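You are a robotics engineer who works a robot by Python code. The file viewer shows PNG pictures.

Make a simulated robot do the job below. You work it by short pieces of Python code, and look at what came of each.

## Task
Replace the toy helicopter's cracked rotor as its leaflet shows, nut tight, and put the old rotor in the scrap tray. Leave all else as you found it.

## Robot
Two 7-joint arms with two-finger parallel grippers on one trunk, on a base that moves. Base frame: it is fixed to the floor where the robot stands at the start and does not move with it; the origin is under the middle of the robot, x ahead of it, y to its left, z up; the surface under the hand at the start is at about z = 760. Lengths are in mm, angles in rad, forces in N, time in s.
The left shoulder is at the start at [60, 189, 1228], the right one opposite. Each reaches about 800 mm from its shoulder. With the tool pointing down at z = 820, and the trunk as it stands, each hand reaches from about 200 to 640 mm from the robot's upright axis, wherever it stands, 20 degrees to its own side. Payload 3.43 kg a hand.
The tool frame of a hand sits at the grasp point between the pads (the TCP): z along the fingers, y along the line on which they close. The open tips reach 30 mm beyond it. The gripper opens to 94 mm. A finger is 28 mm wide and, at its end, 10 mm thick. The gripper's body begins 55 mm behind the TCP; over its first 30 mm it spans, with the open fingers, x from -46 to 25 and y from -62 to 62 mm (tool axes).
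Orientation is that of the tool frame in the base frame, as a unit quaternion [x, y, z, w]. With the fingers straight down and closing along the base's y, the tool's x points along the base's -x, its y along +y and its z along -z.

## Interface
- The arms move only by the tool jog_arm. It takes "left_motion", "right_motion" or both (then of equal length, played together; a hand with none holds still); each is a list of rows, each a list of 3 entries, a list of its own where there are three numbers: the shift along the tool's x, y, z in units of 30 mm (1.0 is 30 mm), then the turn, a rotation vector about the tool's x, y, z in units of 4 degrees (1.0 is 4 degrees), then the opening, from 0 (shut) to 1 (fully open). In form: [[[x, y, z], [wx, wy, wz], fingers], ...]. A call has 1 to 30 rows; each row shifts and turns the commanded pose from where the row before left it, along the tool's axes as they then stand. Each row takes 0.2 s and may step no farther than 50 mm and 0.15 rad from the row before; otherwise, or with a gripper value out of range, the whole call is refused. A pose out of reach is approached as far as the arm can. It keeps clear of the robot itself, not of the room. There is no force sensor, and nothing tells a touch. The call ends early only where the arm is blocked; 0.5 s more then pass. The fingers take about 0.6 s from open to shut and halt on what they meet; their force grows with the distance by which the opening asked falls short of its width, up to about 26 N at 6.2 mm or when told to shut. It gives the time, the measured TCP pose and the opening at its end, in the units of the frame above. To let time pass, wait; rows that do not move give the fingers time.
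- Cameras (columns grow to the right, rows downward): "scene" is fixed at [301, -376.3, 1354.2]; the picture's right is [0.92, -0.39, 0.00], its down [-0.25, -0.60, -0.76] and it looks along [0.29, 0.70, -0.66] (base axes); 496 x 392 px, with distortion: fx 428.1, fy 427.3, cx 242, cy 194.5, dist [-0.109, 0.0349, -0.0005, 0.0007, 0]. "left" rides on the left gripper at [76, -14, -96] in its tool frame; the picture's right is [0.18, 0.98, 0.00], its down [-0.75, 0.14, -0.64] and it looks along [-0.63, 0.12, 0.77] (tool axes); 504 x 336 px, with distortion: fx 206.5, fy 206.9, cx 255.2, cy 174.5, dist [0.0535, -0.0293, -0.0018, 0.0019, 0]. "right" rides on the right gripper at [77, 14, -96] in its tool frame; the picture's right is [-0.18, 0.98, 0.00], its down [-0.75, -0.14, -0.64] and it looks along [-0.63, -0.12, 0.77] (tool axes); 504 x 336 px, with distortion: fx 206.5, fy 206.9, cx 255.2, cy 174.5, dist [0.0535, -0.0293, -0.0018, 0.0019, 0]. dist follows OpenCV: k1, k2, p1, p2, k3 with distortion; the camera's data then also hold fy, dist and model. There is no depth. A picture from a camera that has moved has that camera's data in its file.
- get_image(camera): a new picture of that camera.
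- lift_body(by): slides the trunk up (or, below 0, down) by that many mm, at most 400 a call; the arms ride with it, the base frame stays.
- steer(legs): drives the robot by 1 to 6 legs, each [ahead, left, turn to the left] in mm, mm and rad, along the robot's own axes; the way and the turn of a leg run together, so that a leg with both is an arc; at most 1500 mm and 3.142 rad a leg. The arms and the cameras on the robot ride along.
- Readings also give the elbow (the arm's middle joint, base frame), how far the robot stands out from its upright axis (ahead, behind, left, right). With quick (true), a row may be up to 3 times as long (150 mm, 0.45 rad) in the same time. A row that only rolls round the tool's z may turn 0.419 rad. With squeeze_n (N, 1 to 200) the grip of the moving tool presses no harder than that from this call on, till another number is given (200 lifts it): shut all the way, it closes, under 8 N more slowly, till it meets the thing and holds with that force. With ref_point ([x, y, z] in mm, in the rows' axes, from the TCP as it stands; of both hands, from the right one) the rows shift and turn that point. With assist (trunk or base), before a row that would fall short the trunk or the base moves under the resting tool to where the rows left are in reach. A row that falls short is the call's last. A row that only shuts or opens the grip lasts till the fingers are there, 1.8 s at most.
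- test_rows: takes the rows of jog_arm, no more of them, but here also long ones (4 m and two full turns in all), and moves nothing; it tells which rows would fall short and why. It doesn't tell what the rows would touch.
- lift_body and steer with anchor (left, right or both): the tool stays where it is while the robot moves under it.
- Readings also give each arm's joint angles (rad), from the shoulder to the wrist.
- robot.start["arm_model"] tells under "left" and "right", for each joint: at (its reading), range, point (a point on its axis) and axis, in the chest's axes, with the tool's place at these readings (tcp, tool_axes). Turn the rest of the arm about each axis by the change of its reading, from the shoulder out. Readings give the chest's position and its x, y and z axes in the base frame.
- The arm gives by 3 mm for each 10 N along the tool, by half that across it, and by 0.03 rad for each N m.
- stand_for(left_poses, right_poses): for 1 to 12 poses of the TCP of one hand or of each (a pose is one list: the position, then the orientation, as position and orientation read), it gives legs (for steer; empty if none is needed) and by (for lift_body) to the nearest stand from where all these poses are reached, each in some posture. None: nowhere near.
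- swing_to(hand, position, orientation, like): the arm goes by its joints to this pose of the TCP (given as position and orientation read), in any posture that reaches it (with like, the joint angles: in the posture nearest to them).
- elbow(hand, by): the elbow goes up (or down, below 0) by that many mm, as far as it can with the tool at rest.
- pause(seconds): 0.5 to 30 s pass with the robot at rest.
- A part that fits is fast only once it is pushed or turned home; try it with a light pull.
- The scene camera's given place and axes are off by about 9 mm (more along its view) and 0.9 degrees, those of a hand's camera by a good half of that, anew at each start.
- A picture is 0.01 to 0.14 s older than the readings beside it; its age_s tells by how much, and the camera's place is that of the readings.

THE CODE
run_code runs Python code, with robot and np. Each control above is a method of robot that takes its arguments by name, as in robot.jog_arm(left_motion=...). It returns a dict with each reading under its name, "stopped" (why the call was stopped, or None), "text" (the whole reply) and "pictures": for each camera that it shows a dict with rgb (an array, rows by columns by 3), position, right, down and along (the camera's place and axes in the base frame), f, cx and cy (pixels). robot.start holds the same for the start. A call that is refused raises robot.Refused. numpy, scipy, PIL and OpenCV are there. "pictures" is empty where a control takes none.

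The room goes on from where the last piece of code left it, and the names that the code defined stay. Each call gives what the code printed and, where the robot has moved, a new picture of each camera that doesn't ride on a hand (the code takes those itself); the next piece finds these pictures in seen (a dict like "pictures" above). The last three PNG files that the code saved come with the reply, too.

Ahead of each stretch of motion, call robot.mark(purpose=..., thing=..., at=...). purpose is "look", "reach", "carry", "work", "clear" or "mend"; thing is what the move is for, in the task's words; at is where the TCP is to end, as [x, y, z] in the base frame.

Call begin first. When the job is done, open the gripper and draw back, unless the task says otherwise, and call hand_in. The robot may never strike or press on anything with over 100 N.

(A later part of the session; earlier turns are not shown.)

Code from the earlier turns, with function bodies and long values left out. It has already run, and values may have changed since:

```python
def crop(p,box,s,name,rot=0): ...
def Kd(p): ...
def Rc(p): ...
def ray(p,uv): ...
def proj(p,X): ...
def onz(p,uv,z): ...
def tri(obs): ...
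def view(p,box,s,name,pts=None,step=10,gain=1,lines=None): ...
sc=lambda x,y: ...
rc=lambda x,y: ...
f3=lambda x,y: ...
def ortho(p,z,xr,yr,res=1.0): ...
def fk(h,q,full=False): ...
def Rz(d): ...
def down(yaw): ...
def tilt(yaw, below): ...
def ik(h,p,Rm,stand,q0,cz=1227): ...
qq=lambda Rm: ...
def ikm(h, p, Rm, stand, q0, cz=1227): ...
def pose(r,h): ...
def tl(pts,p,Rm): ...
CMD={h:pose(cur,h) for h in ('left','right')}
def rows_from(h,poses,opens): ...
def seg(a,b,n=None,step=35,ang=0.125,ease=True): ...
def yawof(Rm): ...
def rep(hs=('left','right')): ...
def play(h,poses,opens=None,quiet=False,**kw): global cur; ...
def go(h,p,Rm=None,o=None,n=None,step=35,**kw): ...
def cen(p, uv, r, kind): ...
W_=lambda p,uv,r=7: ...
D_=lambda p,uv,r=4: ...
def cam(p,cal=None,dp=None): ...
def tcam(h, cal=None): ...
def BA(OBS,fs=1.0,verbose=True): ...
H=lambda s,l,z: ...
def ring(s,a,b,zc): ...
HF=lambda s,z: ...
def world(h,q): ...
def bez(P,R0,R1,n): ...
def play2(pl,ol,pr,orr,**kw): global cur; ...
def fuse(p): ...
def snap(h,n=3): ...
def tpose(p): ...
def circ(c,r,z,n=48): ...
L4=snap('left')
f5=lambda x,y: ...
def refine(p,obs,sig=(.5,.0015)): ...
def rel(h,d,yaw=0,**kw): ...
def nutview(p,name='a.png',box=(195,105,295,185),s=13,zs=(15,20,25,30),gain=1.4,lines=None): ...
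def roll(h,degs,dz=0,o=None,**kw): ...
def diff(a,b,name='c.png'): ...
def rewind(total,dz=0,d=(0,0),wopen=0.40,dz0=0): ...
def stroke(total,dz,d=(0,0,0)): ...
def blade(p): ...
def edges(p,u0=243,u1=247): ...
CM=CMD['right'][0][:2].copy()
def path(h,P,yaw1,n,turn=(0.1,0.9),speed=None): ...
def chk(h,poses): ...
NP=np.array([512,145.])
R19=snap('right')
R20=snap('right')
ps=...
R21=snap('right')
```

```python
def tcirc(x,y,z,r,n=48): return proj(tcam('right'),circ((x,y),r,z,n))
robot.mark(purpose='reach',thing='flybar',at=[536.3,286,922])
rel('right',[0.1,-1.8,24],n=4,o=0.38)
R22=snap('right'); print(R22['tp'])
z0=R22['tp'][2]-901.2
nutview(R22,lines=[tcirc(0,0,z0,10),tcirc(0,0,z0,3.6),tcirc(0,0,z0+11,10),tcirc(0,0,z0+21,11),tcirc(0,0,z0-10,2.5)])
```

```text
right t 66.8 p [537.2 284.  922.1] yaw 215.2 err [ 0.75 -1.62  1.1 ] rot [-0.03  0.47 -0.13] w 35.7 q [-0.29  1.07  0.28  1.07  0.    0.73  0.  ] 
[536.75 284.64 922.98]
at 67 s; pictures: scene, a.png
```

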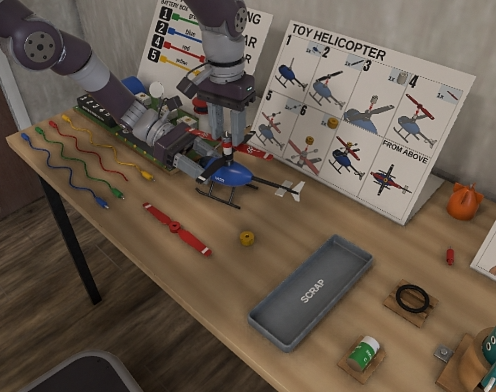

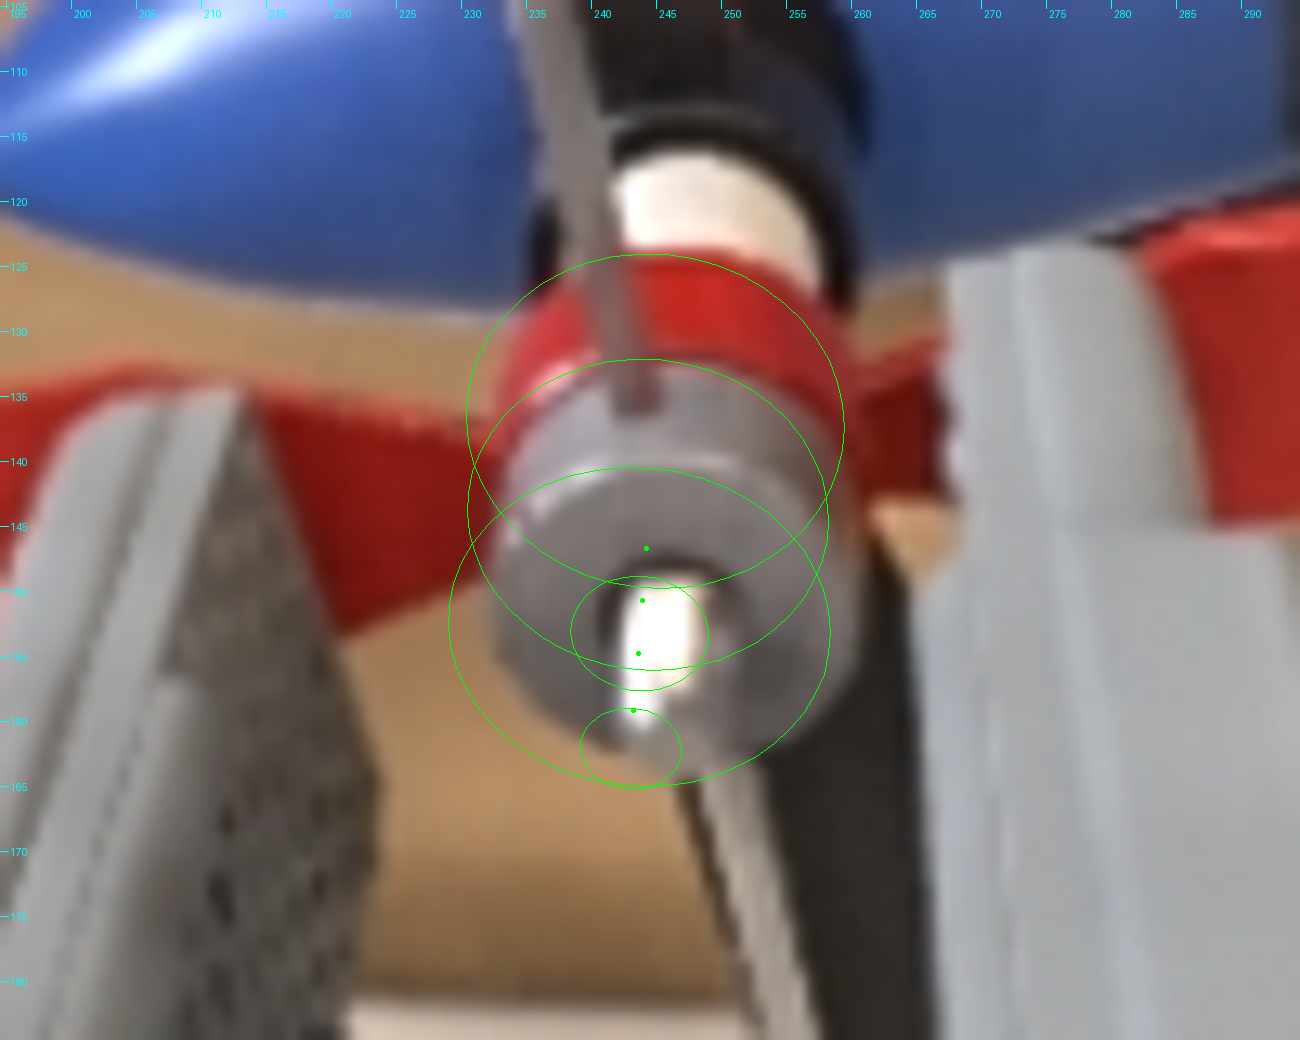

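```python
p,Rm=CMD['right']; tgt=(p+Rm@np.array([0,1.8,0.6]),Rm)
play('right',[tgt]*3,[0.32,0.27,0.0])
R23=snap('right'); nutview(R23,'b.png'); FLYCMD=CMD['right']; print(R23['tp'],blade(snap('left'))-blade(L4))
robot.mark(purpose='work',thing='flybar',at=[536,285.5,927])
rel('right',[0,0,-5],n=3)
R24=snap('right'); nutview(R24); print(R24['tp'],blade(snap('left'))-blade(L4))
```

```text
right t 67.7 p [536.  286.4 922.3] yaw 215.2 err [ 0.59 -0.69  1.9 ] rot [ 0.29  0.21 -0.13] w 18.4 q [-0.3   1.06  0.28  1.08  0.01  0.72 -0.  ] 
[536.38 286.89 923.29] [-0.89 -3.49]
right t 68.6 p [536.3 286.  926.8] yaw 215.2 err [ 0.89 -1.09  1.4 ] rot [ 0.29  0.21 -0.13] w 18.4 q [-0.3   1.05  0.28  1.08  0.01  0.72  0.  ] 
[536.34 286.35 926.22] [-1.33 -1.55]
at 69 s; pictures: scene, b.png, a.png
```

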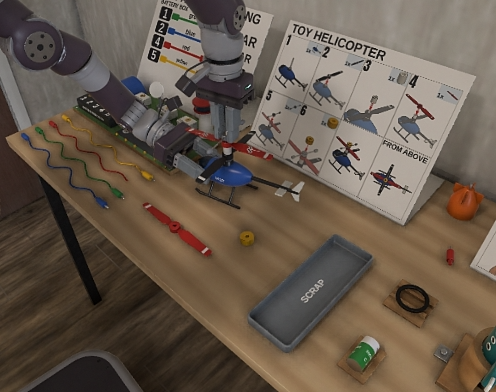

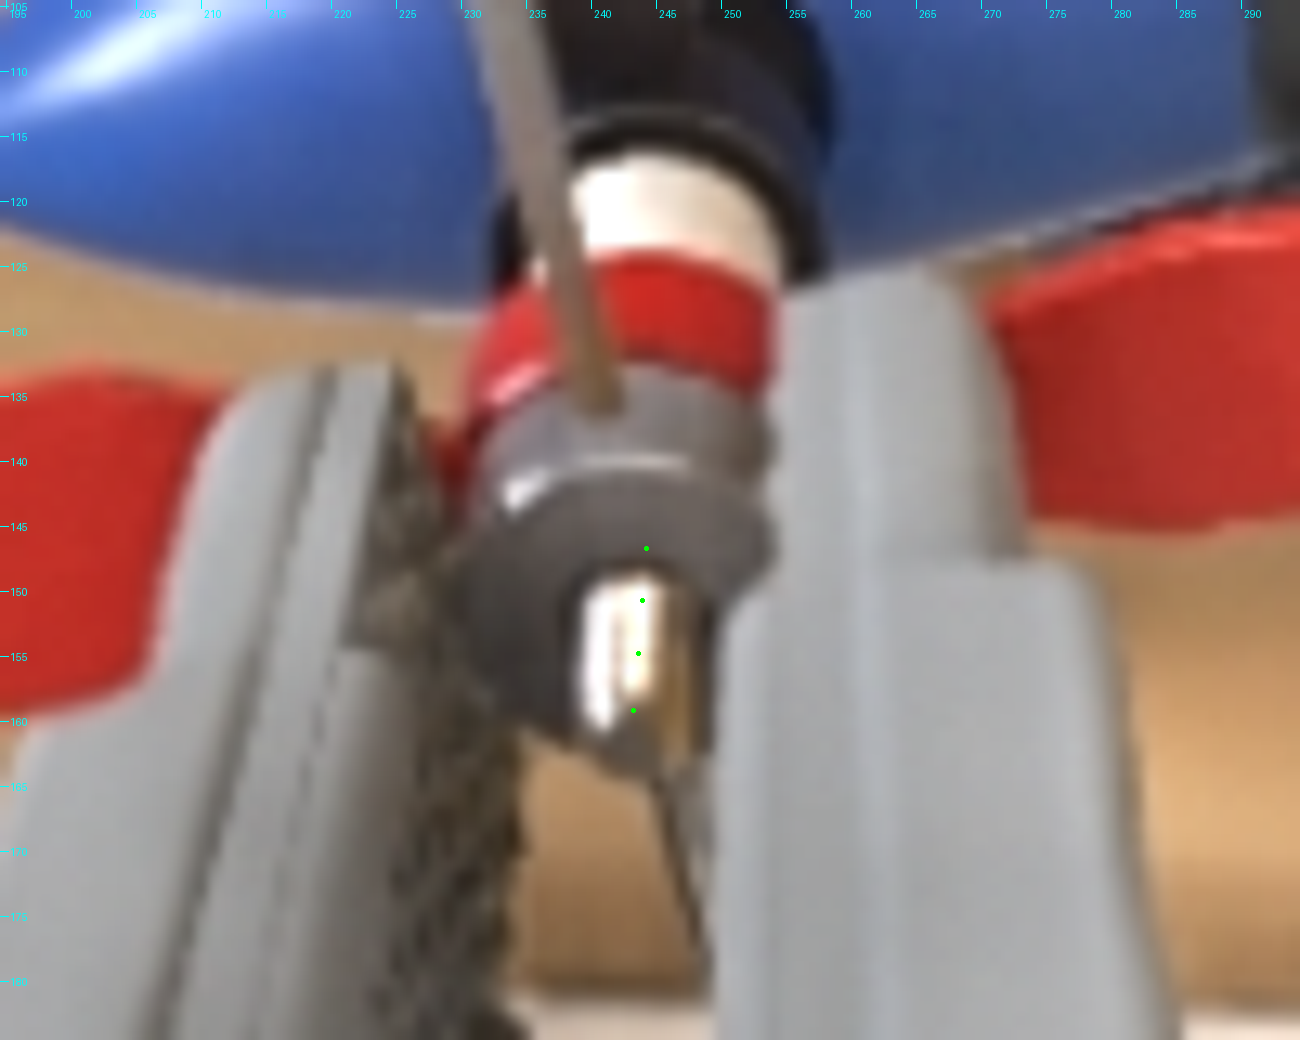

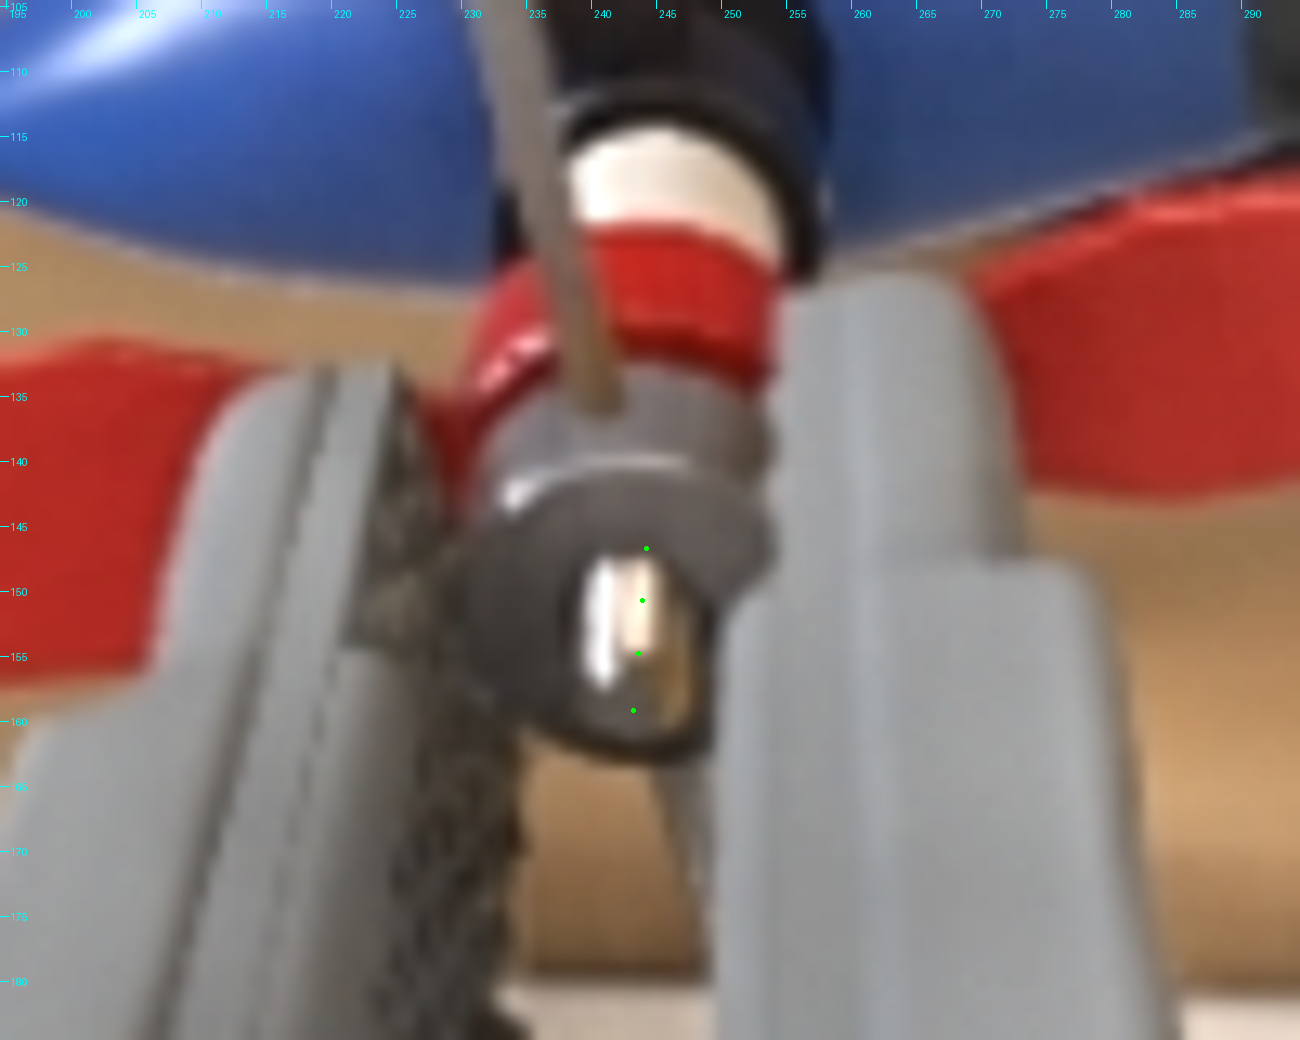

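```python
FP=np.array([502,66.]); c=CMD['right'][0][:2].copy()
robot.mark(purpose='carry',thing='flybar',at=[502,64,791])
ps=path('right',[np.r_[c,975],np.r_[FP,955],np.r_[FP,790.5]],0,18,speed=([.25,.35,.5,.8],[.7,.4,.15])); chk('right',ps)
print([p.round(0).tolist() for p,_ in ps[:5]])
play('right',ps+[ps[-1]])
R25=snap('right'); nutview(R25); print(R25['tp'])
view(R25,(0,0,504,336),3,'b.png',step=20)
```

```text
max step [29.62  0.  ] 18
[[535.0, 287.0, 933.0], [535.0, 287.0, 943.0], [535.0, 286.0, 958.0], [533.0, 271.0, 973.0], [529.0, 242.0, 971.0]]
right t 73.0 p [501.3  64.8 792.7] yaw 215.2 err [-0.7 -1.2  2.2] rot [ 0.    0.36 -0.13] w 18.4 q [ 0.13  1.09  0.57  1.28  0.    0.21 -0.42] 
[501.19  65.56 792.48]
at 73 s; pictures: scene, a.png, b.png
```

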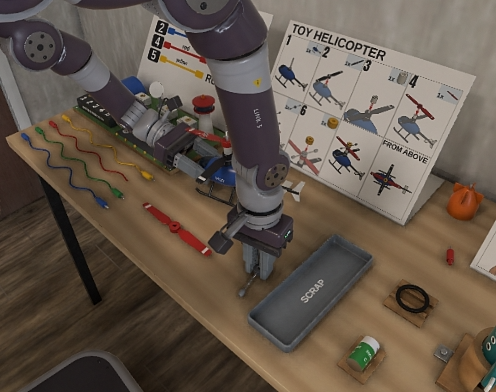

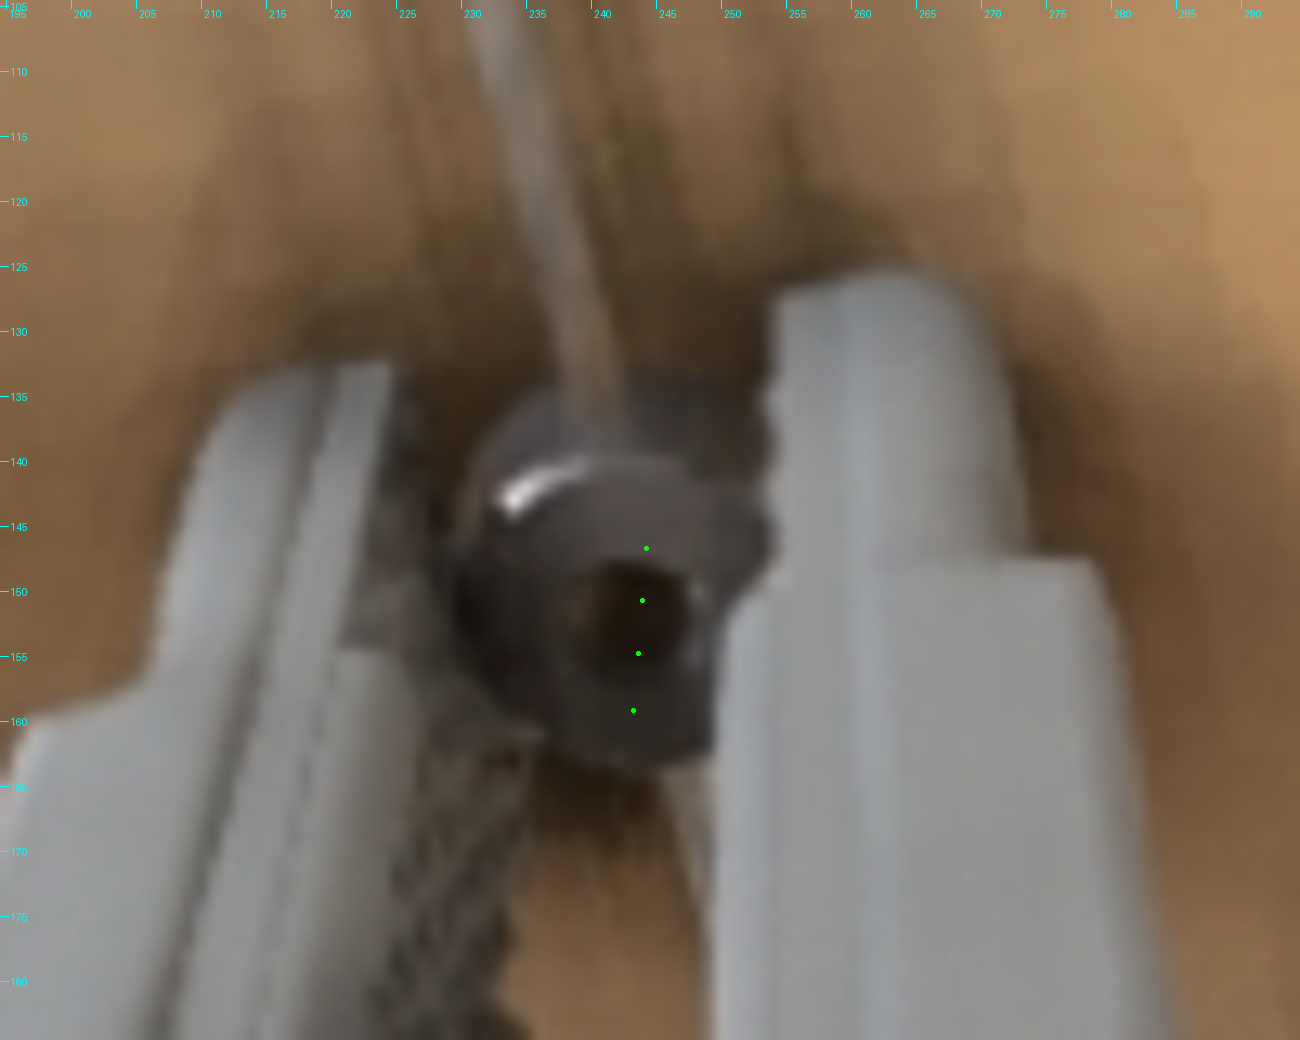

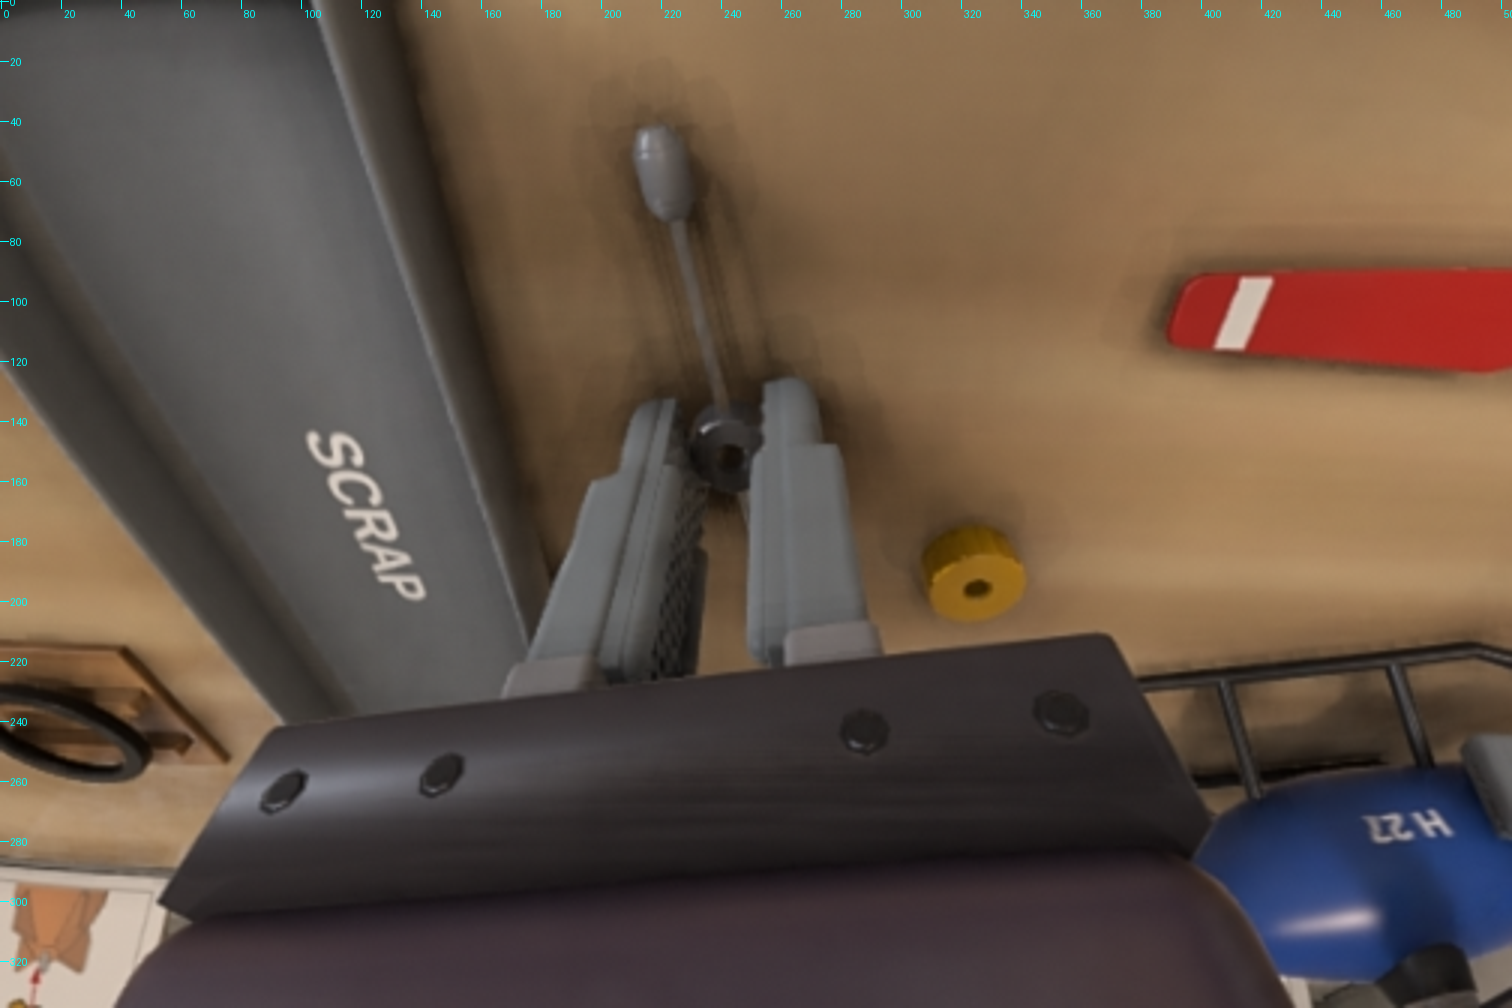

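```python
robot.mark(purpose='carry',thing='flybar',at=[501.2,65.3,791.6])
p,Rm=CMD['right']; tgt=(p+[0,0,-0.9],Rm)
play('right',[tgt]*2,[0,0.36]); FPCMD=CMD['right']
R26=snap('right'); nutview(R26,'b.png'); print(R26['tp'])
robot.mark(purpose='reach',thing='cracked rotor',at=[536.2,286,930])
CM=FLYCMD[0][:2].copy()
ps=path('right',[np.r_[FP,950],np.r_[CM,965],np.r_[CM,928]],305.0-yawof(CMD['right'][1]),16,turn=(0.1,0.85),speed=([.4,.8],[.7,.45,.25])); chk('right',ps)
play('right',ps+[ps[-1]],0.42)
R27=snap('right'); z0=R27['tp'][2]-890.4
nutview(R27,box=(195,90,295,170),zs=(30,35,40,45,50,55),lines=[tcirc(0,0,z0,10.5),tcirc(0,0,z0,3.6),tcirc(0,0,z0+10,10.5),tcirc(0,0,z0-20,2.5)]); print(R27['tp'])
view(R27,(0,0,504,336),3,'c.png',step=20)
```

```text
right t 73.7 p [502.1  64.2 793.3] yaw 215.2 err [ 0.1 -1.8  3.7] rot [ 0.08  0.51 -0.13] w 33.7 q [ 0.13  1.09  0.57  1.27  0.    0.21 -0.43] 
[502.11  64.36 792.83]
max step [29.74  7.48] 16
right t 77.4 p [534.8 286.6 927.5] yaw 304.8 err [-0.61 -0.49 -0.5 ] rot [ 0.    0.26 -0.18] w 38.9 q [-0.3   1.04  0.3   1.07  0.01  0.73 -1.56] 
[534.08 286.14 927.59]
at 77 s; pictures: scene, b.png, a.png, c.png
```

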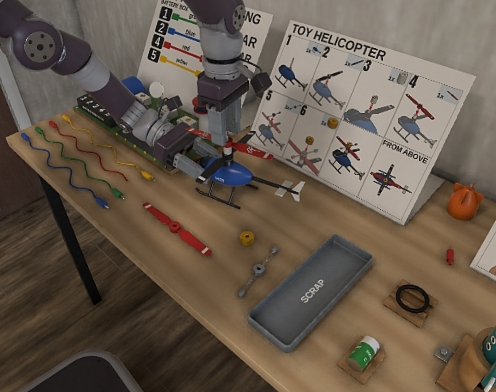

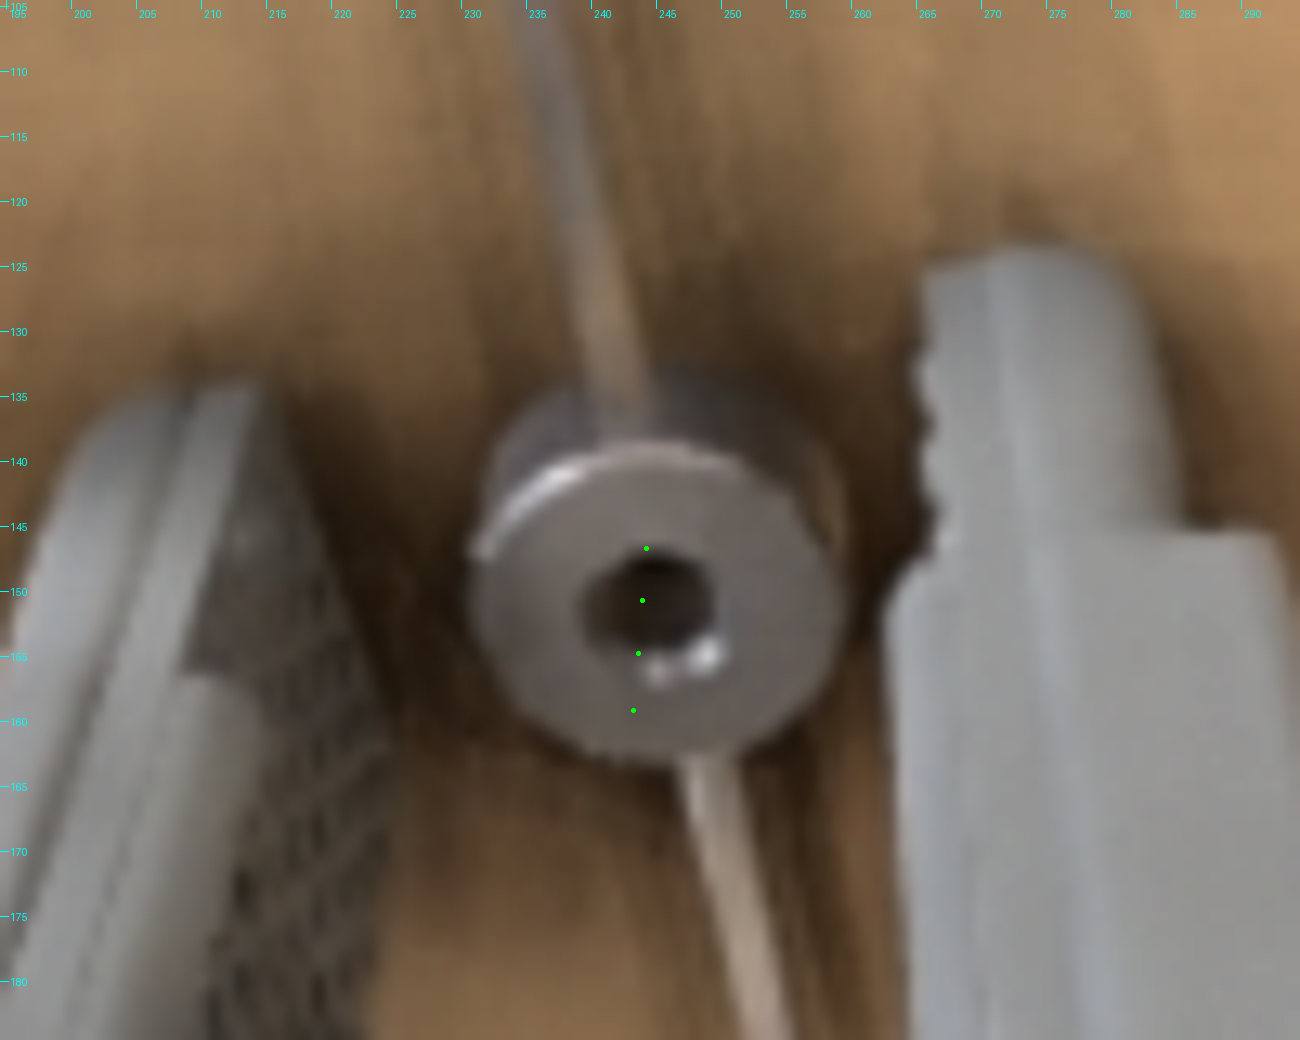

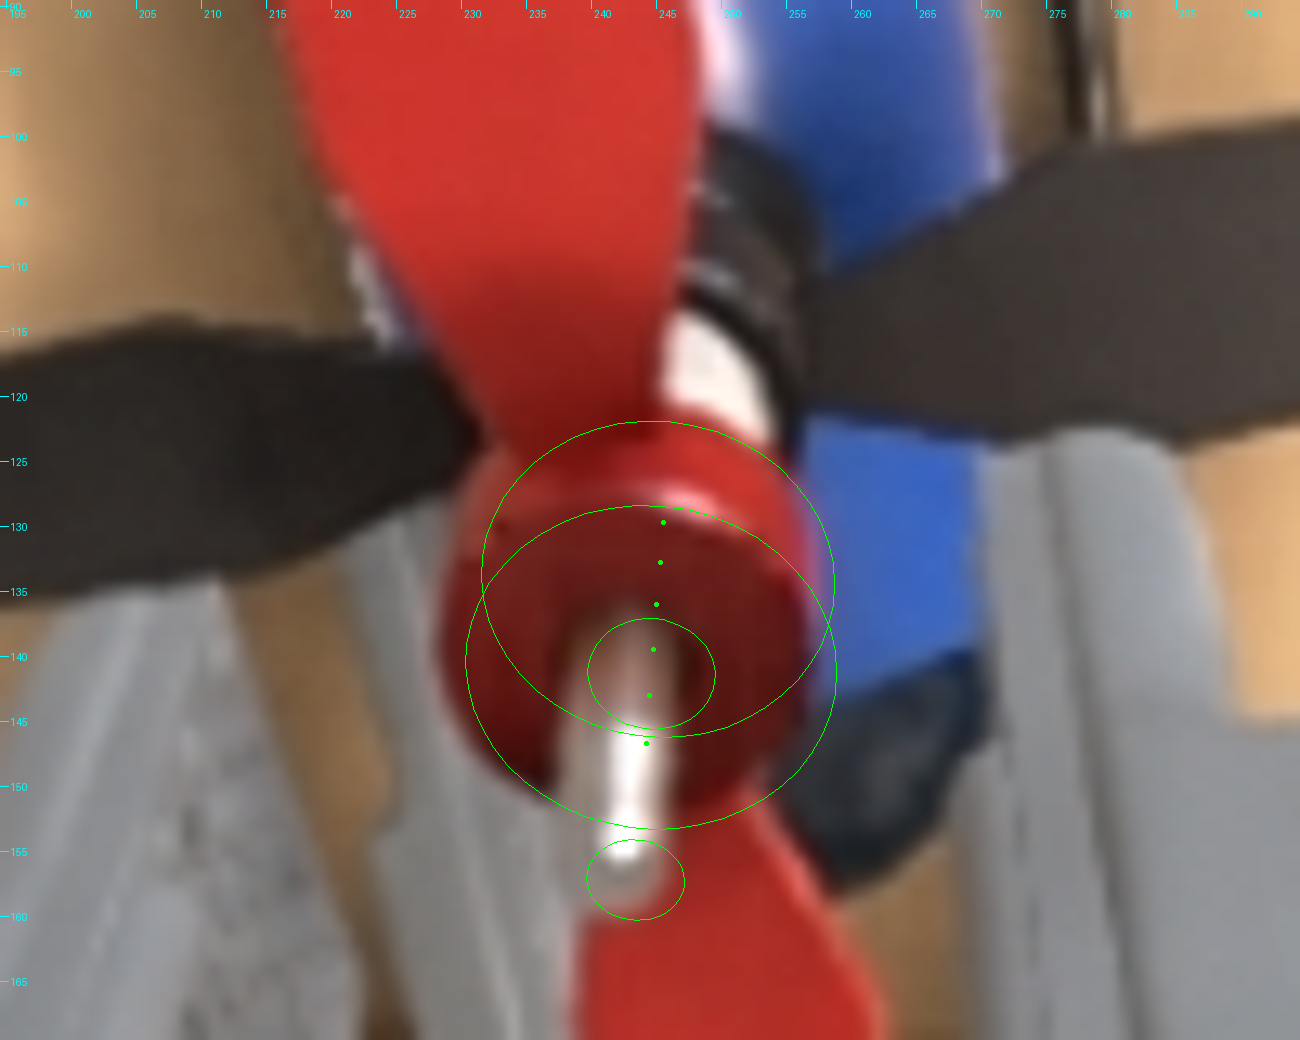

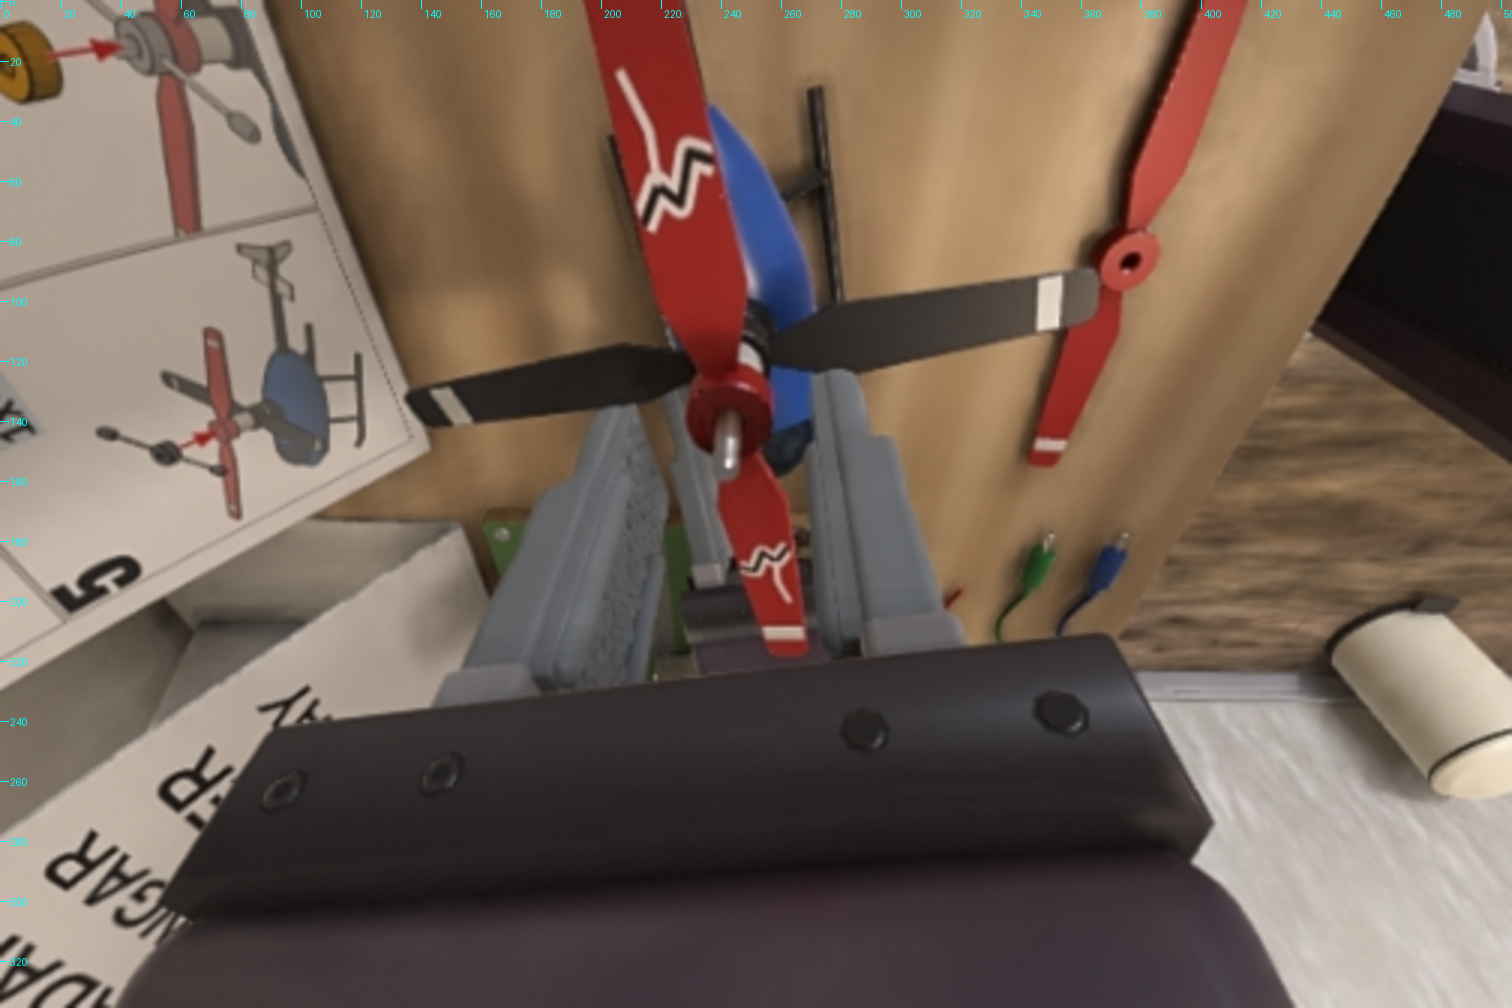

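```python
robot.mark(purpose='reach',thing='cracked rotor',at=[536.2,286,912.5])
rel('right',[0.2,-0.5,16.5],n=3,o=0.36)
R28=snap('right'); z0=R28['tp'][2]-890.4; print(R28['tp'],z0)
nutview(R28,lines=[tcirc(0,0,z0,10.5),tcirc(0,0,z0+10,10.5),tcirc(0,0,z0-20,2.5)])
```

```text
right t 78.7 p [535.5 284.9 912.9] yaw 304.7 err [-0.43 -2.31  1.4 ] rot [-0.2   0.11 -0.28] w 33.5 q [-0.3   1.08  0.31  1.04 -0.    0.71 -1.55] 
[535.14 285.03 912.02] 21.622660959454834
at 79 s; pictures: scene, a.png
```

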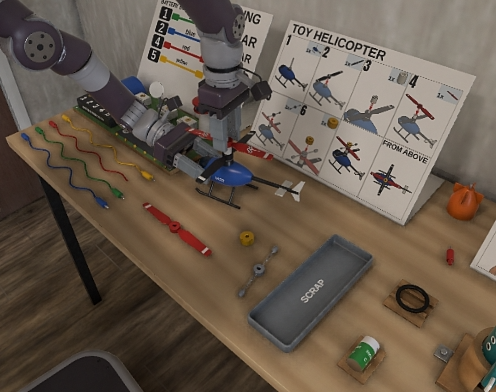

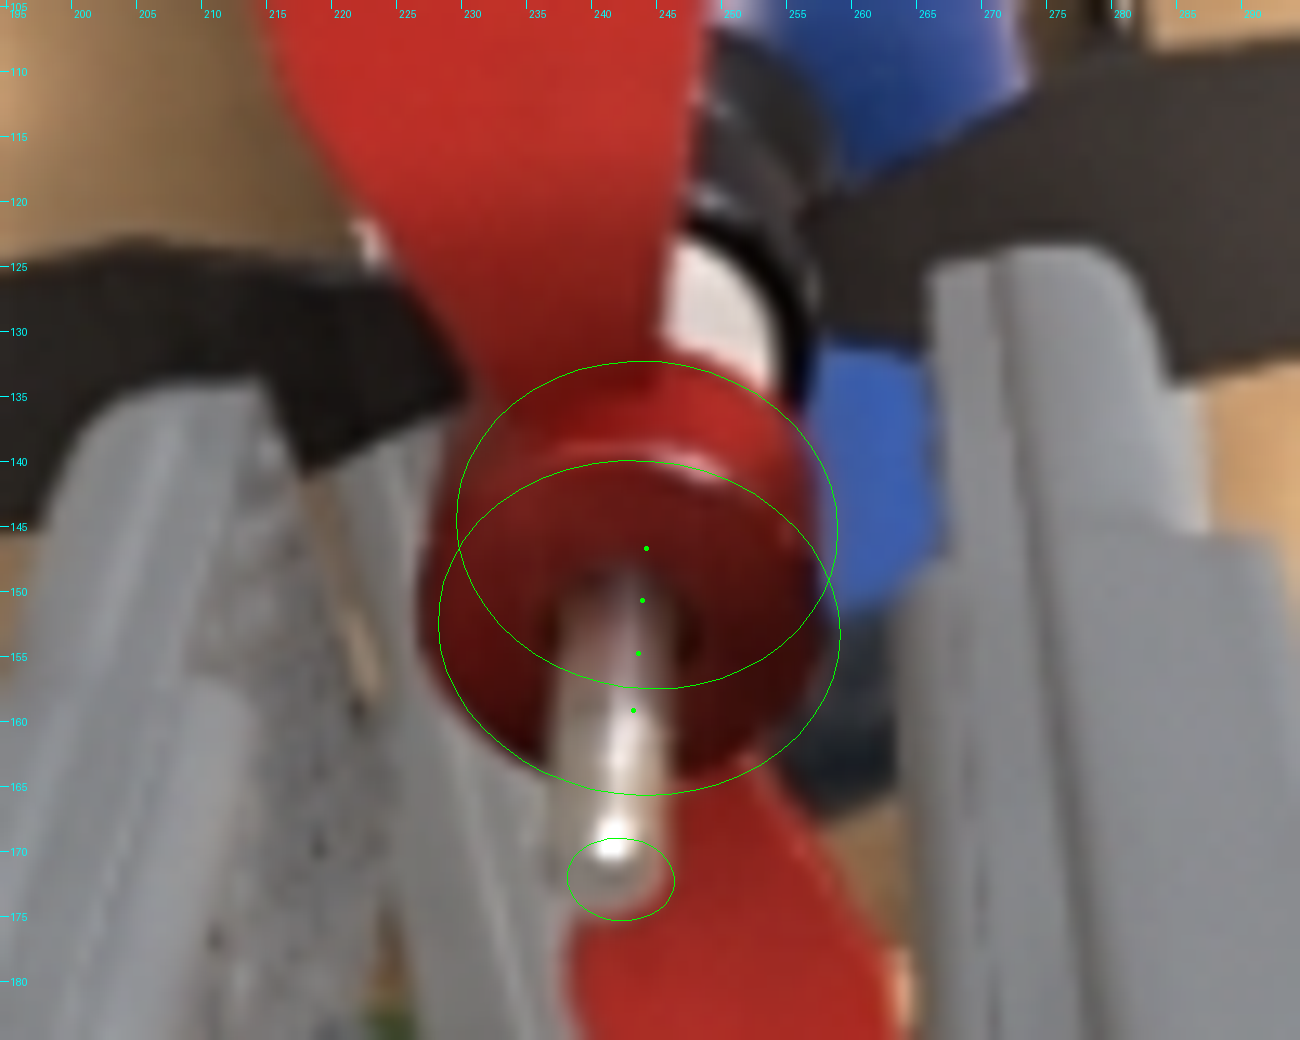

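```python
p,Rm=CMD['right']; tgt=(p+Rm@np.array([0.2,-0.7,0.3]),Rm)
play('right',[tgt]*2,[0.29,0.0])
R29=snap('right'); nutview(R29,'b.png'); ROTCMD=CMD['right']; L12=snap('left'); print(R29['tp'],blade(L12)-blade(L4))
robot.mark(purpose='work',thing='cracked rotor',at=[536,285.5,918])
rel('right',[0,0,-6],n=3)
R30=snap('right'); nutview(R30); print(R30['tp']); L13=snap('left'); diff(L4,L13)
```

```text
right t 79.5 p [534.9 285.8 913.4] yaw 304.7 err [-1.72 -1.65  2.2 ] rot [-0.2   0.11 -0.28] w 20.6 q [-0.3   1.08  0.3   1.04 -0.    0.72 -1.55] 
[534.28 285.98 912.9 ] [-0.27 -1.24]
right t 80.4 p [535.7 285.7 918.4] yaw 304.7 err [-0.92 -1.75  1.2 ] rot [-0.25  0.26 -0.28] w 20.6 q [-0.3   1.07  0.3   1.04 -0.    0.73 -1.56] 
[535.67 286.03 918.56]
at 80 s; pictures: scene, b.png, a.png, c.png
```

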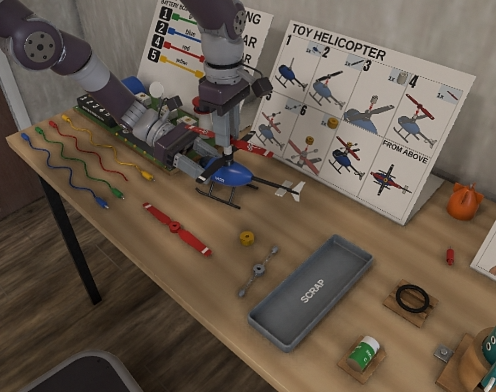

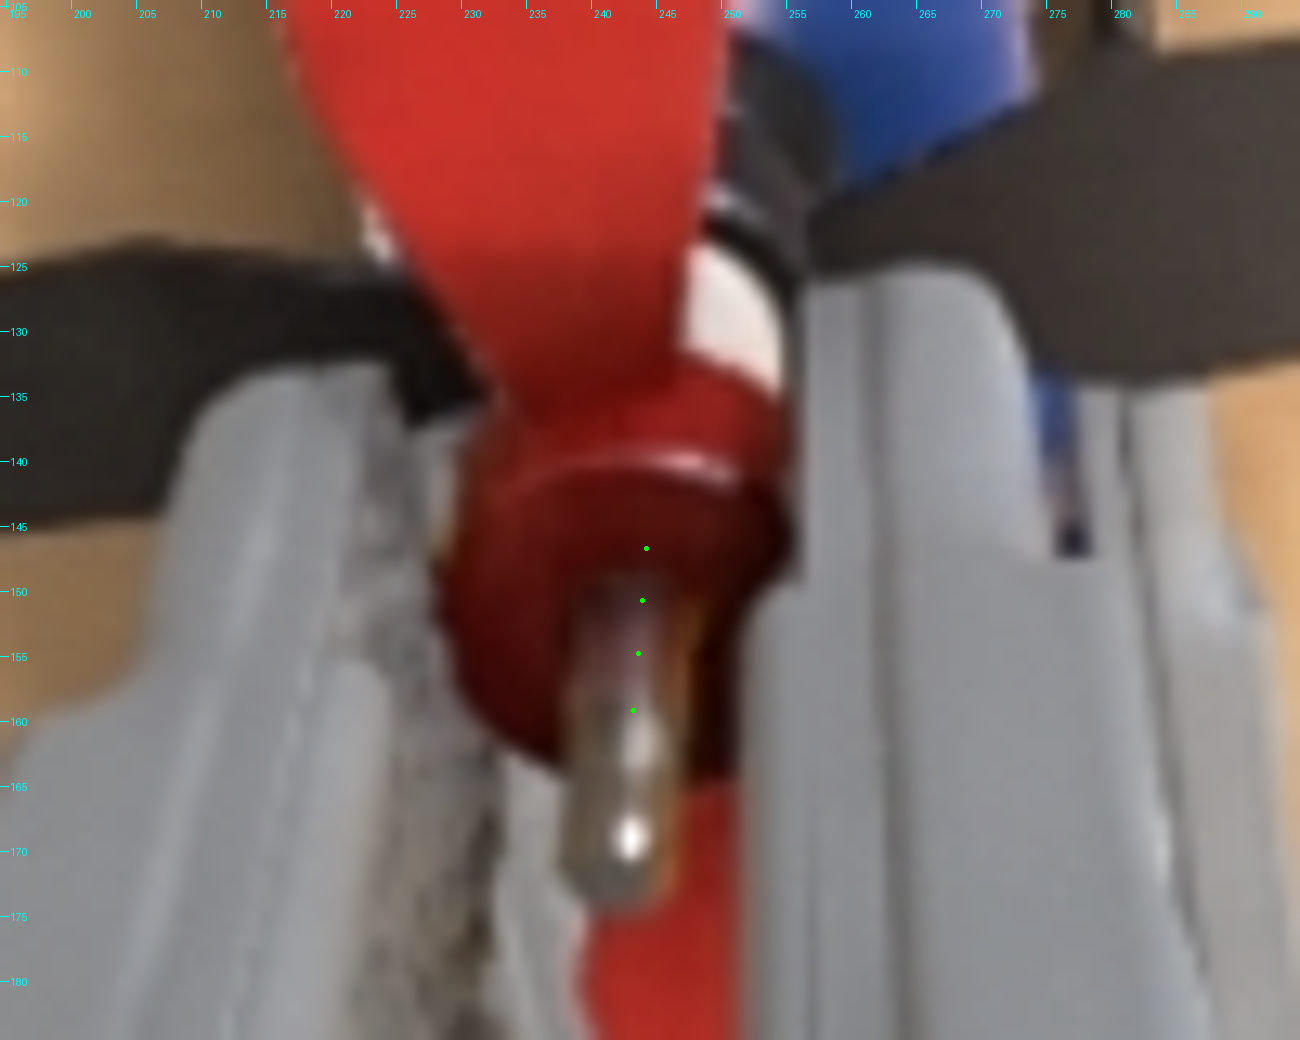

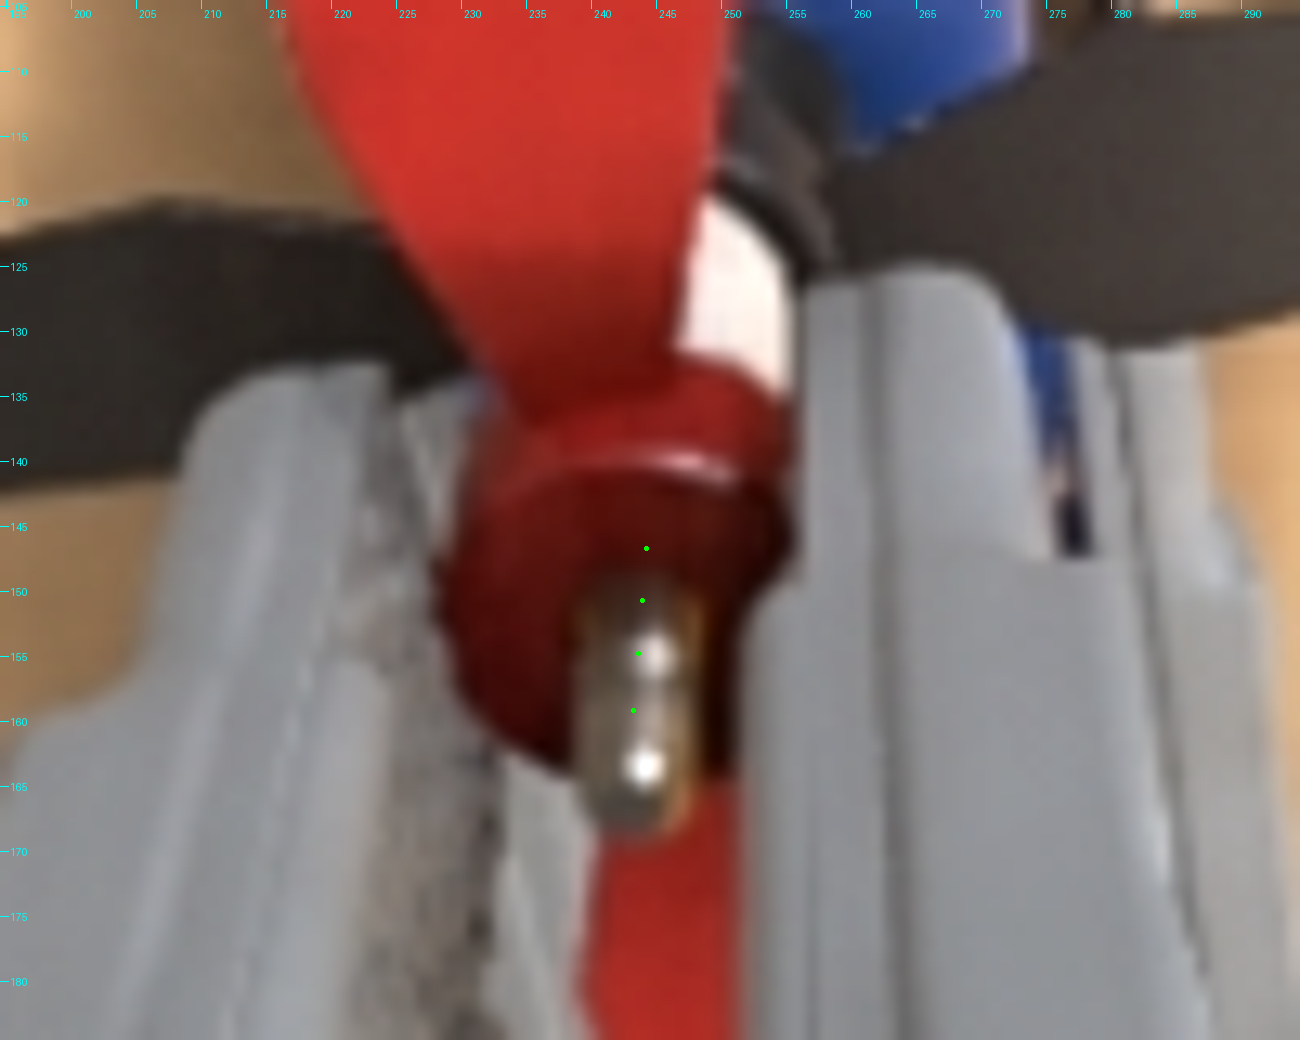

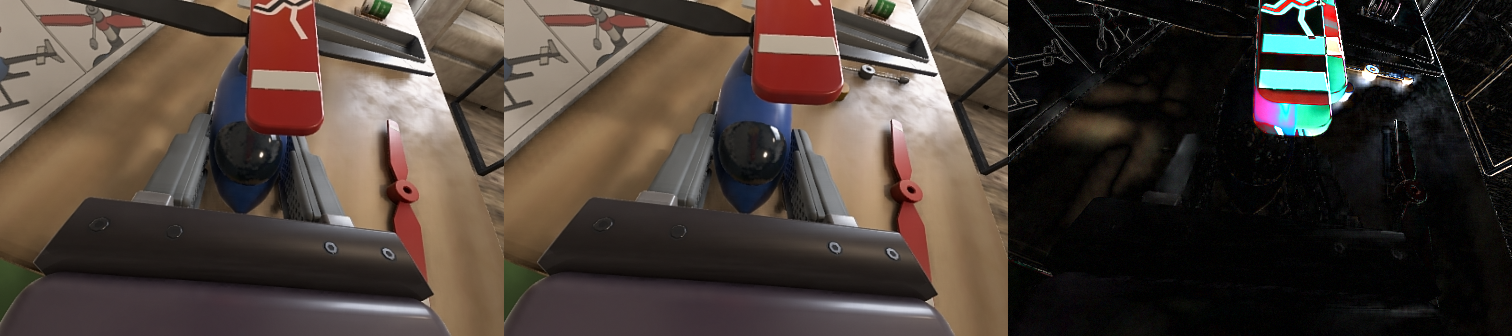

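```python
robot.mark(purpose='carry',thing='cracked rotor',at=[565,-14,797])
c=ROTCMD[0][:2].copy()
go('right',np.r_[c,946],n=4)
R31=snap('right'); nutview(R31,'b.png',box=(195,90,295,170)); print(R31['tp']); L14=snap('left'); S3=snap('scene')
TP=np.array([565.5,-13])
ps=path('right',[np.r_[c,975],np.r_[TP,930],np.r_[TP,797]],203.3-yawof(CMD['right'][1]),18,turn=(0.1,0.8),speed=([.4,.8],[.7,.4,.18])); chk('right',ps)
print(robot.test_rows(right_motion=rows_from('right',ps,[0]*len(ps)))['text'])
play('right',ps[:-2]) 
rest=ps[-2:]
R32=snap('right'); view(R32,(0,0,504,336),3,'a.png',step=20); print(R32['tp'])
view(L14,(0,0,504,336),2,'c.png',step=20)
```

```text
right t 81.5 p [536.2 283.9 949.3] yaw 304.7 err [-0.42 -3.55  3.3 ] rot [-0.25  0.26 -0.28] w 20.6 q [-0.3   0.99  0.3   1.09 -0.    0.76 -1.56] 
[535.39 283.41 948.36]
max step [29.21  8.07] 18
every row is in reach
right t 85.2 p [563.3 -15.  817.7] yaw 203.2 err [-2.2  -2.    3.76] rot [-0.11 -0.02 -0.12] w 20.6 q [ 0.33  1.13  0.48  1.14 -0.01  0.4  -0.41] 
[563.51 -13.96 817.62]
at 85 s; pictures: scene, b.png, a.png, c.png
```

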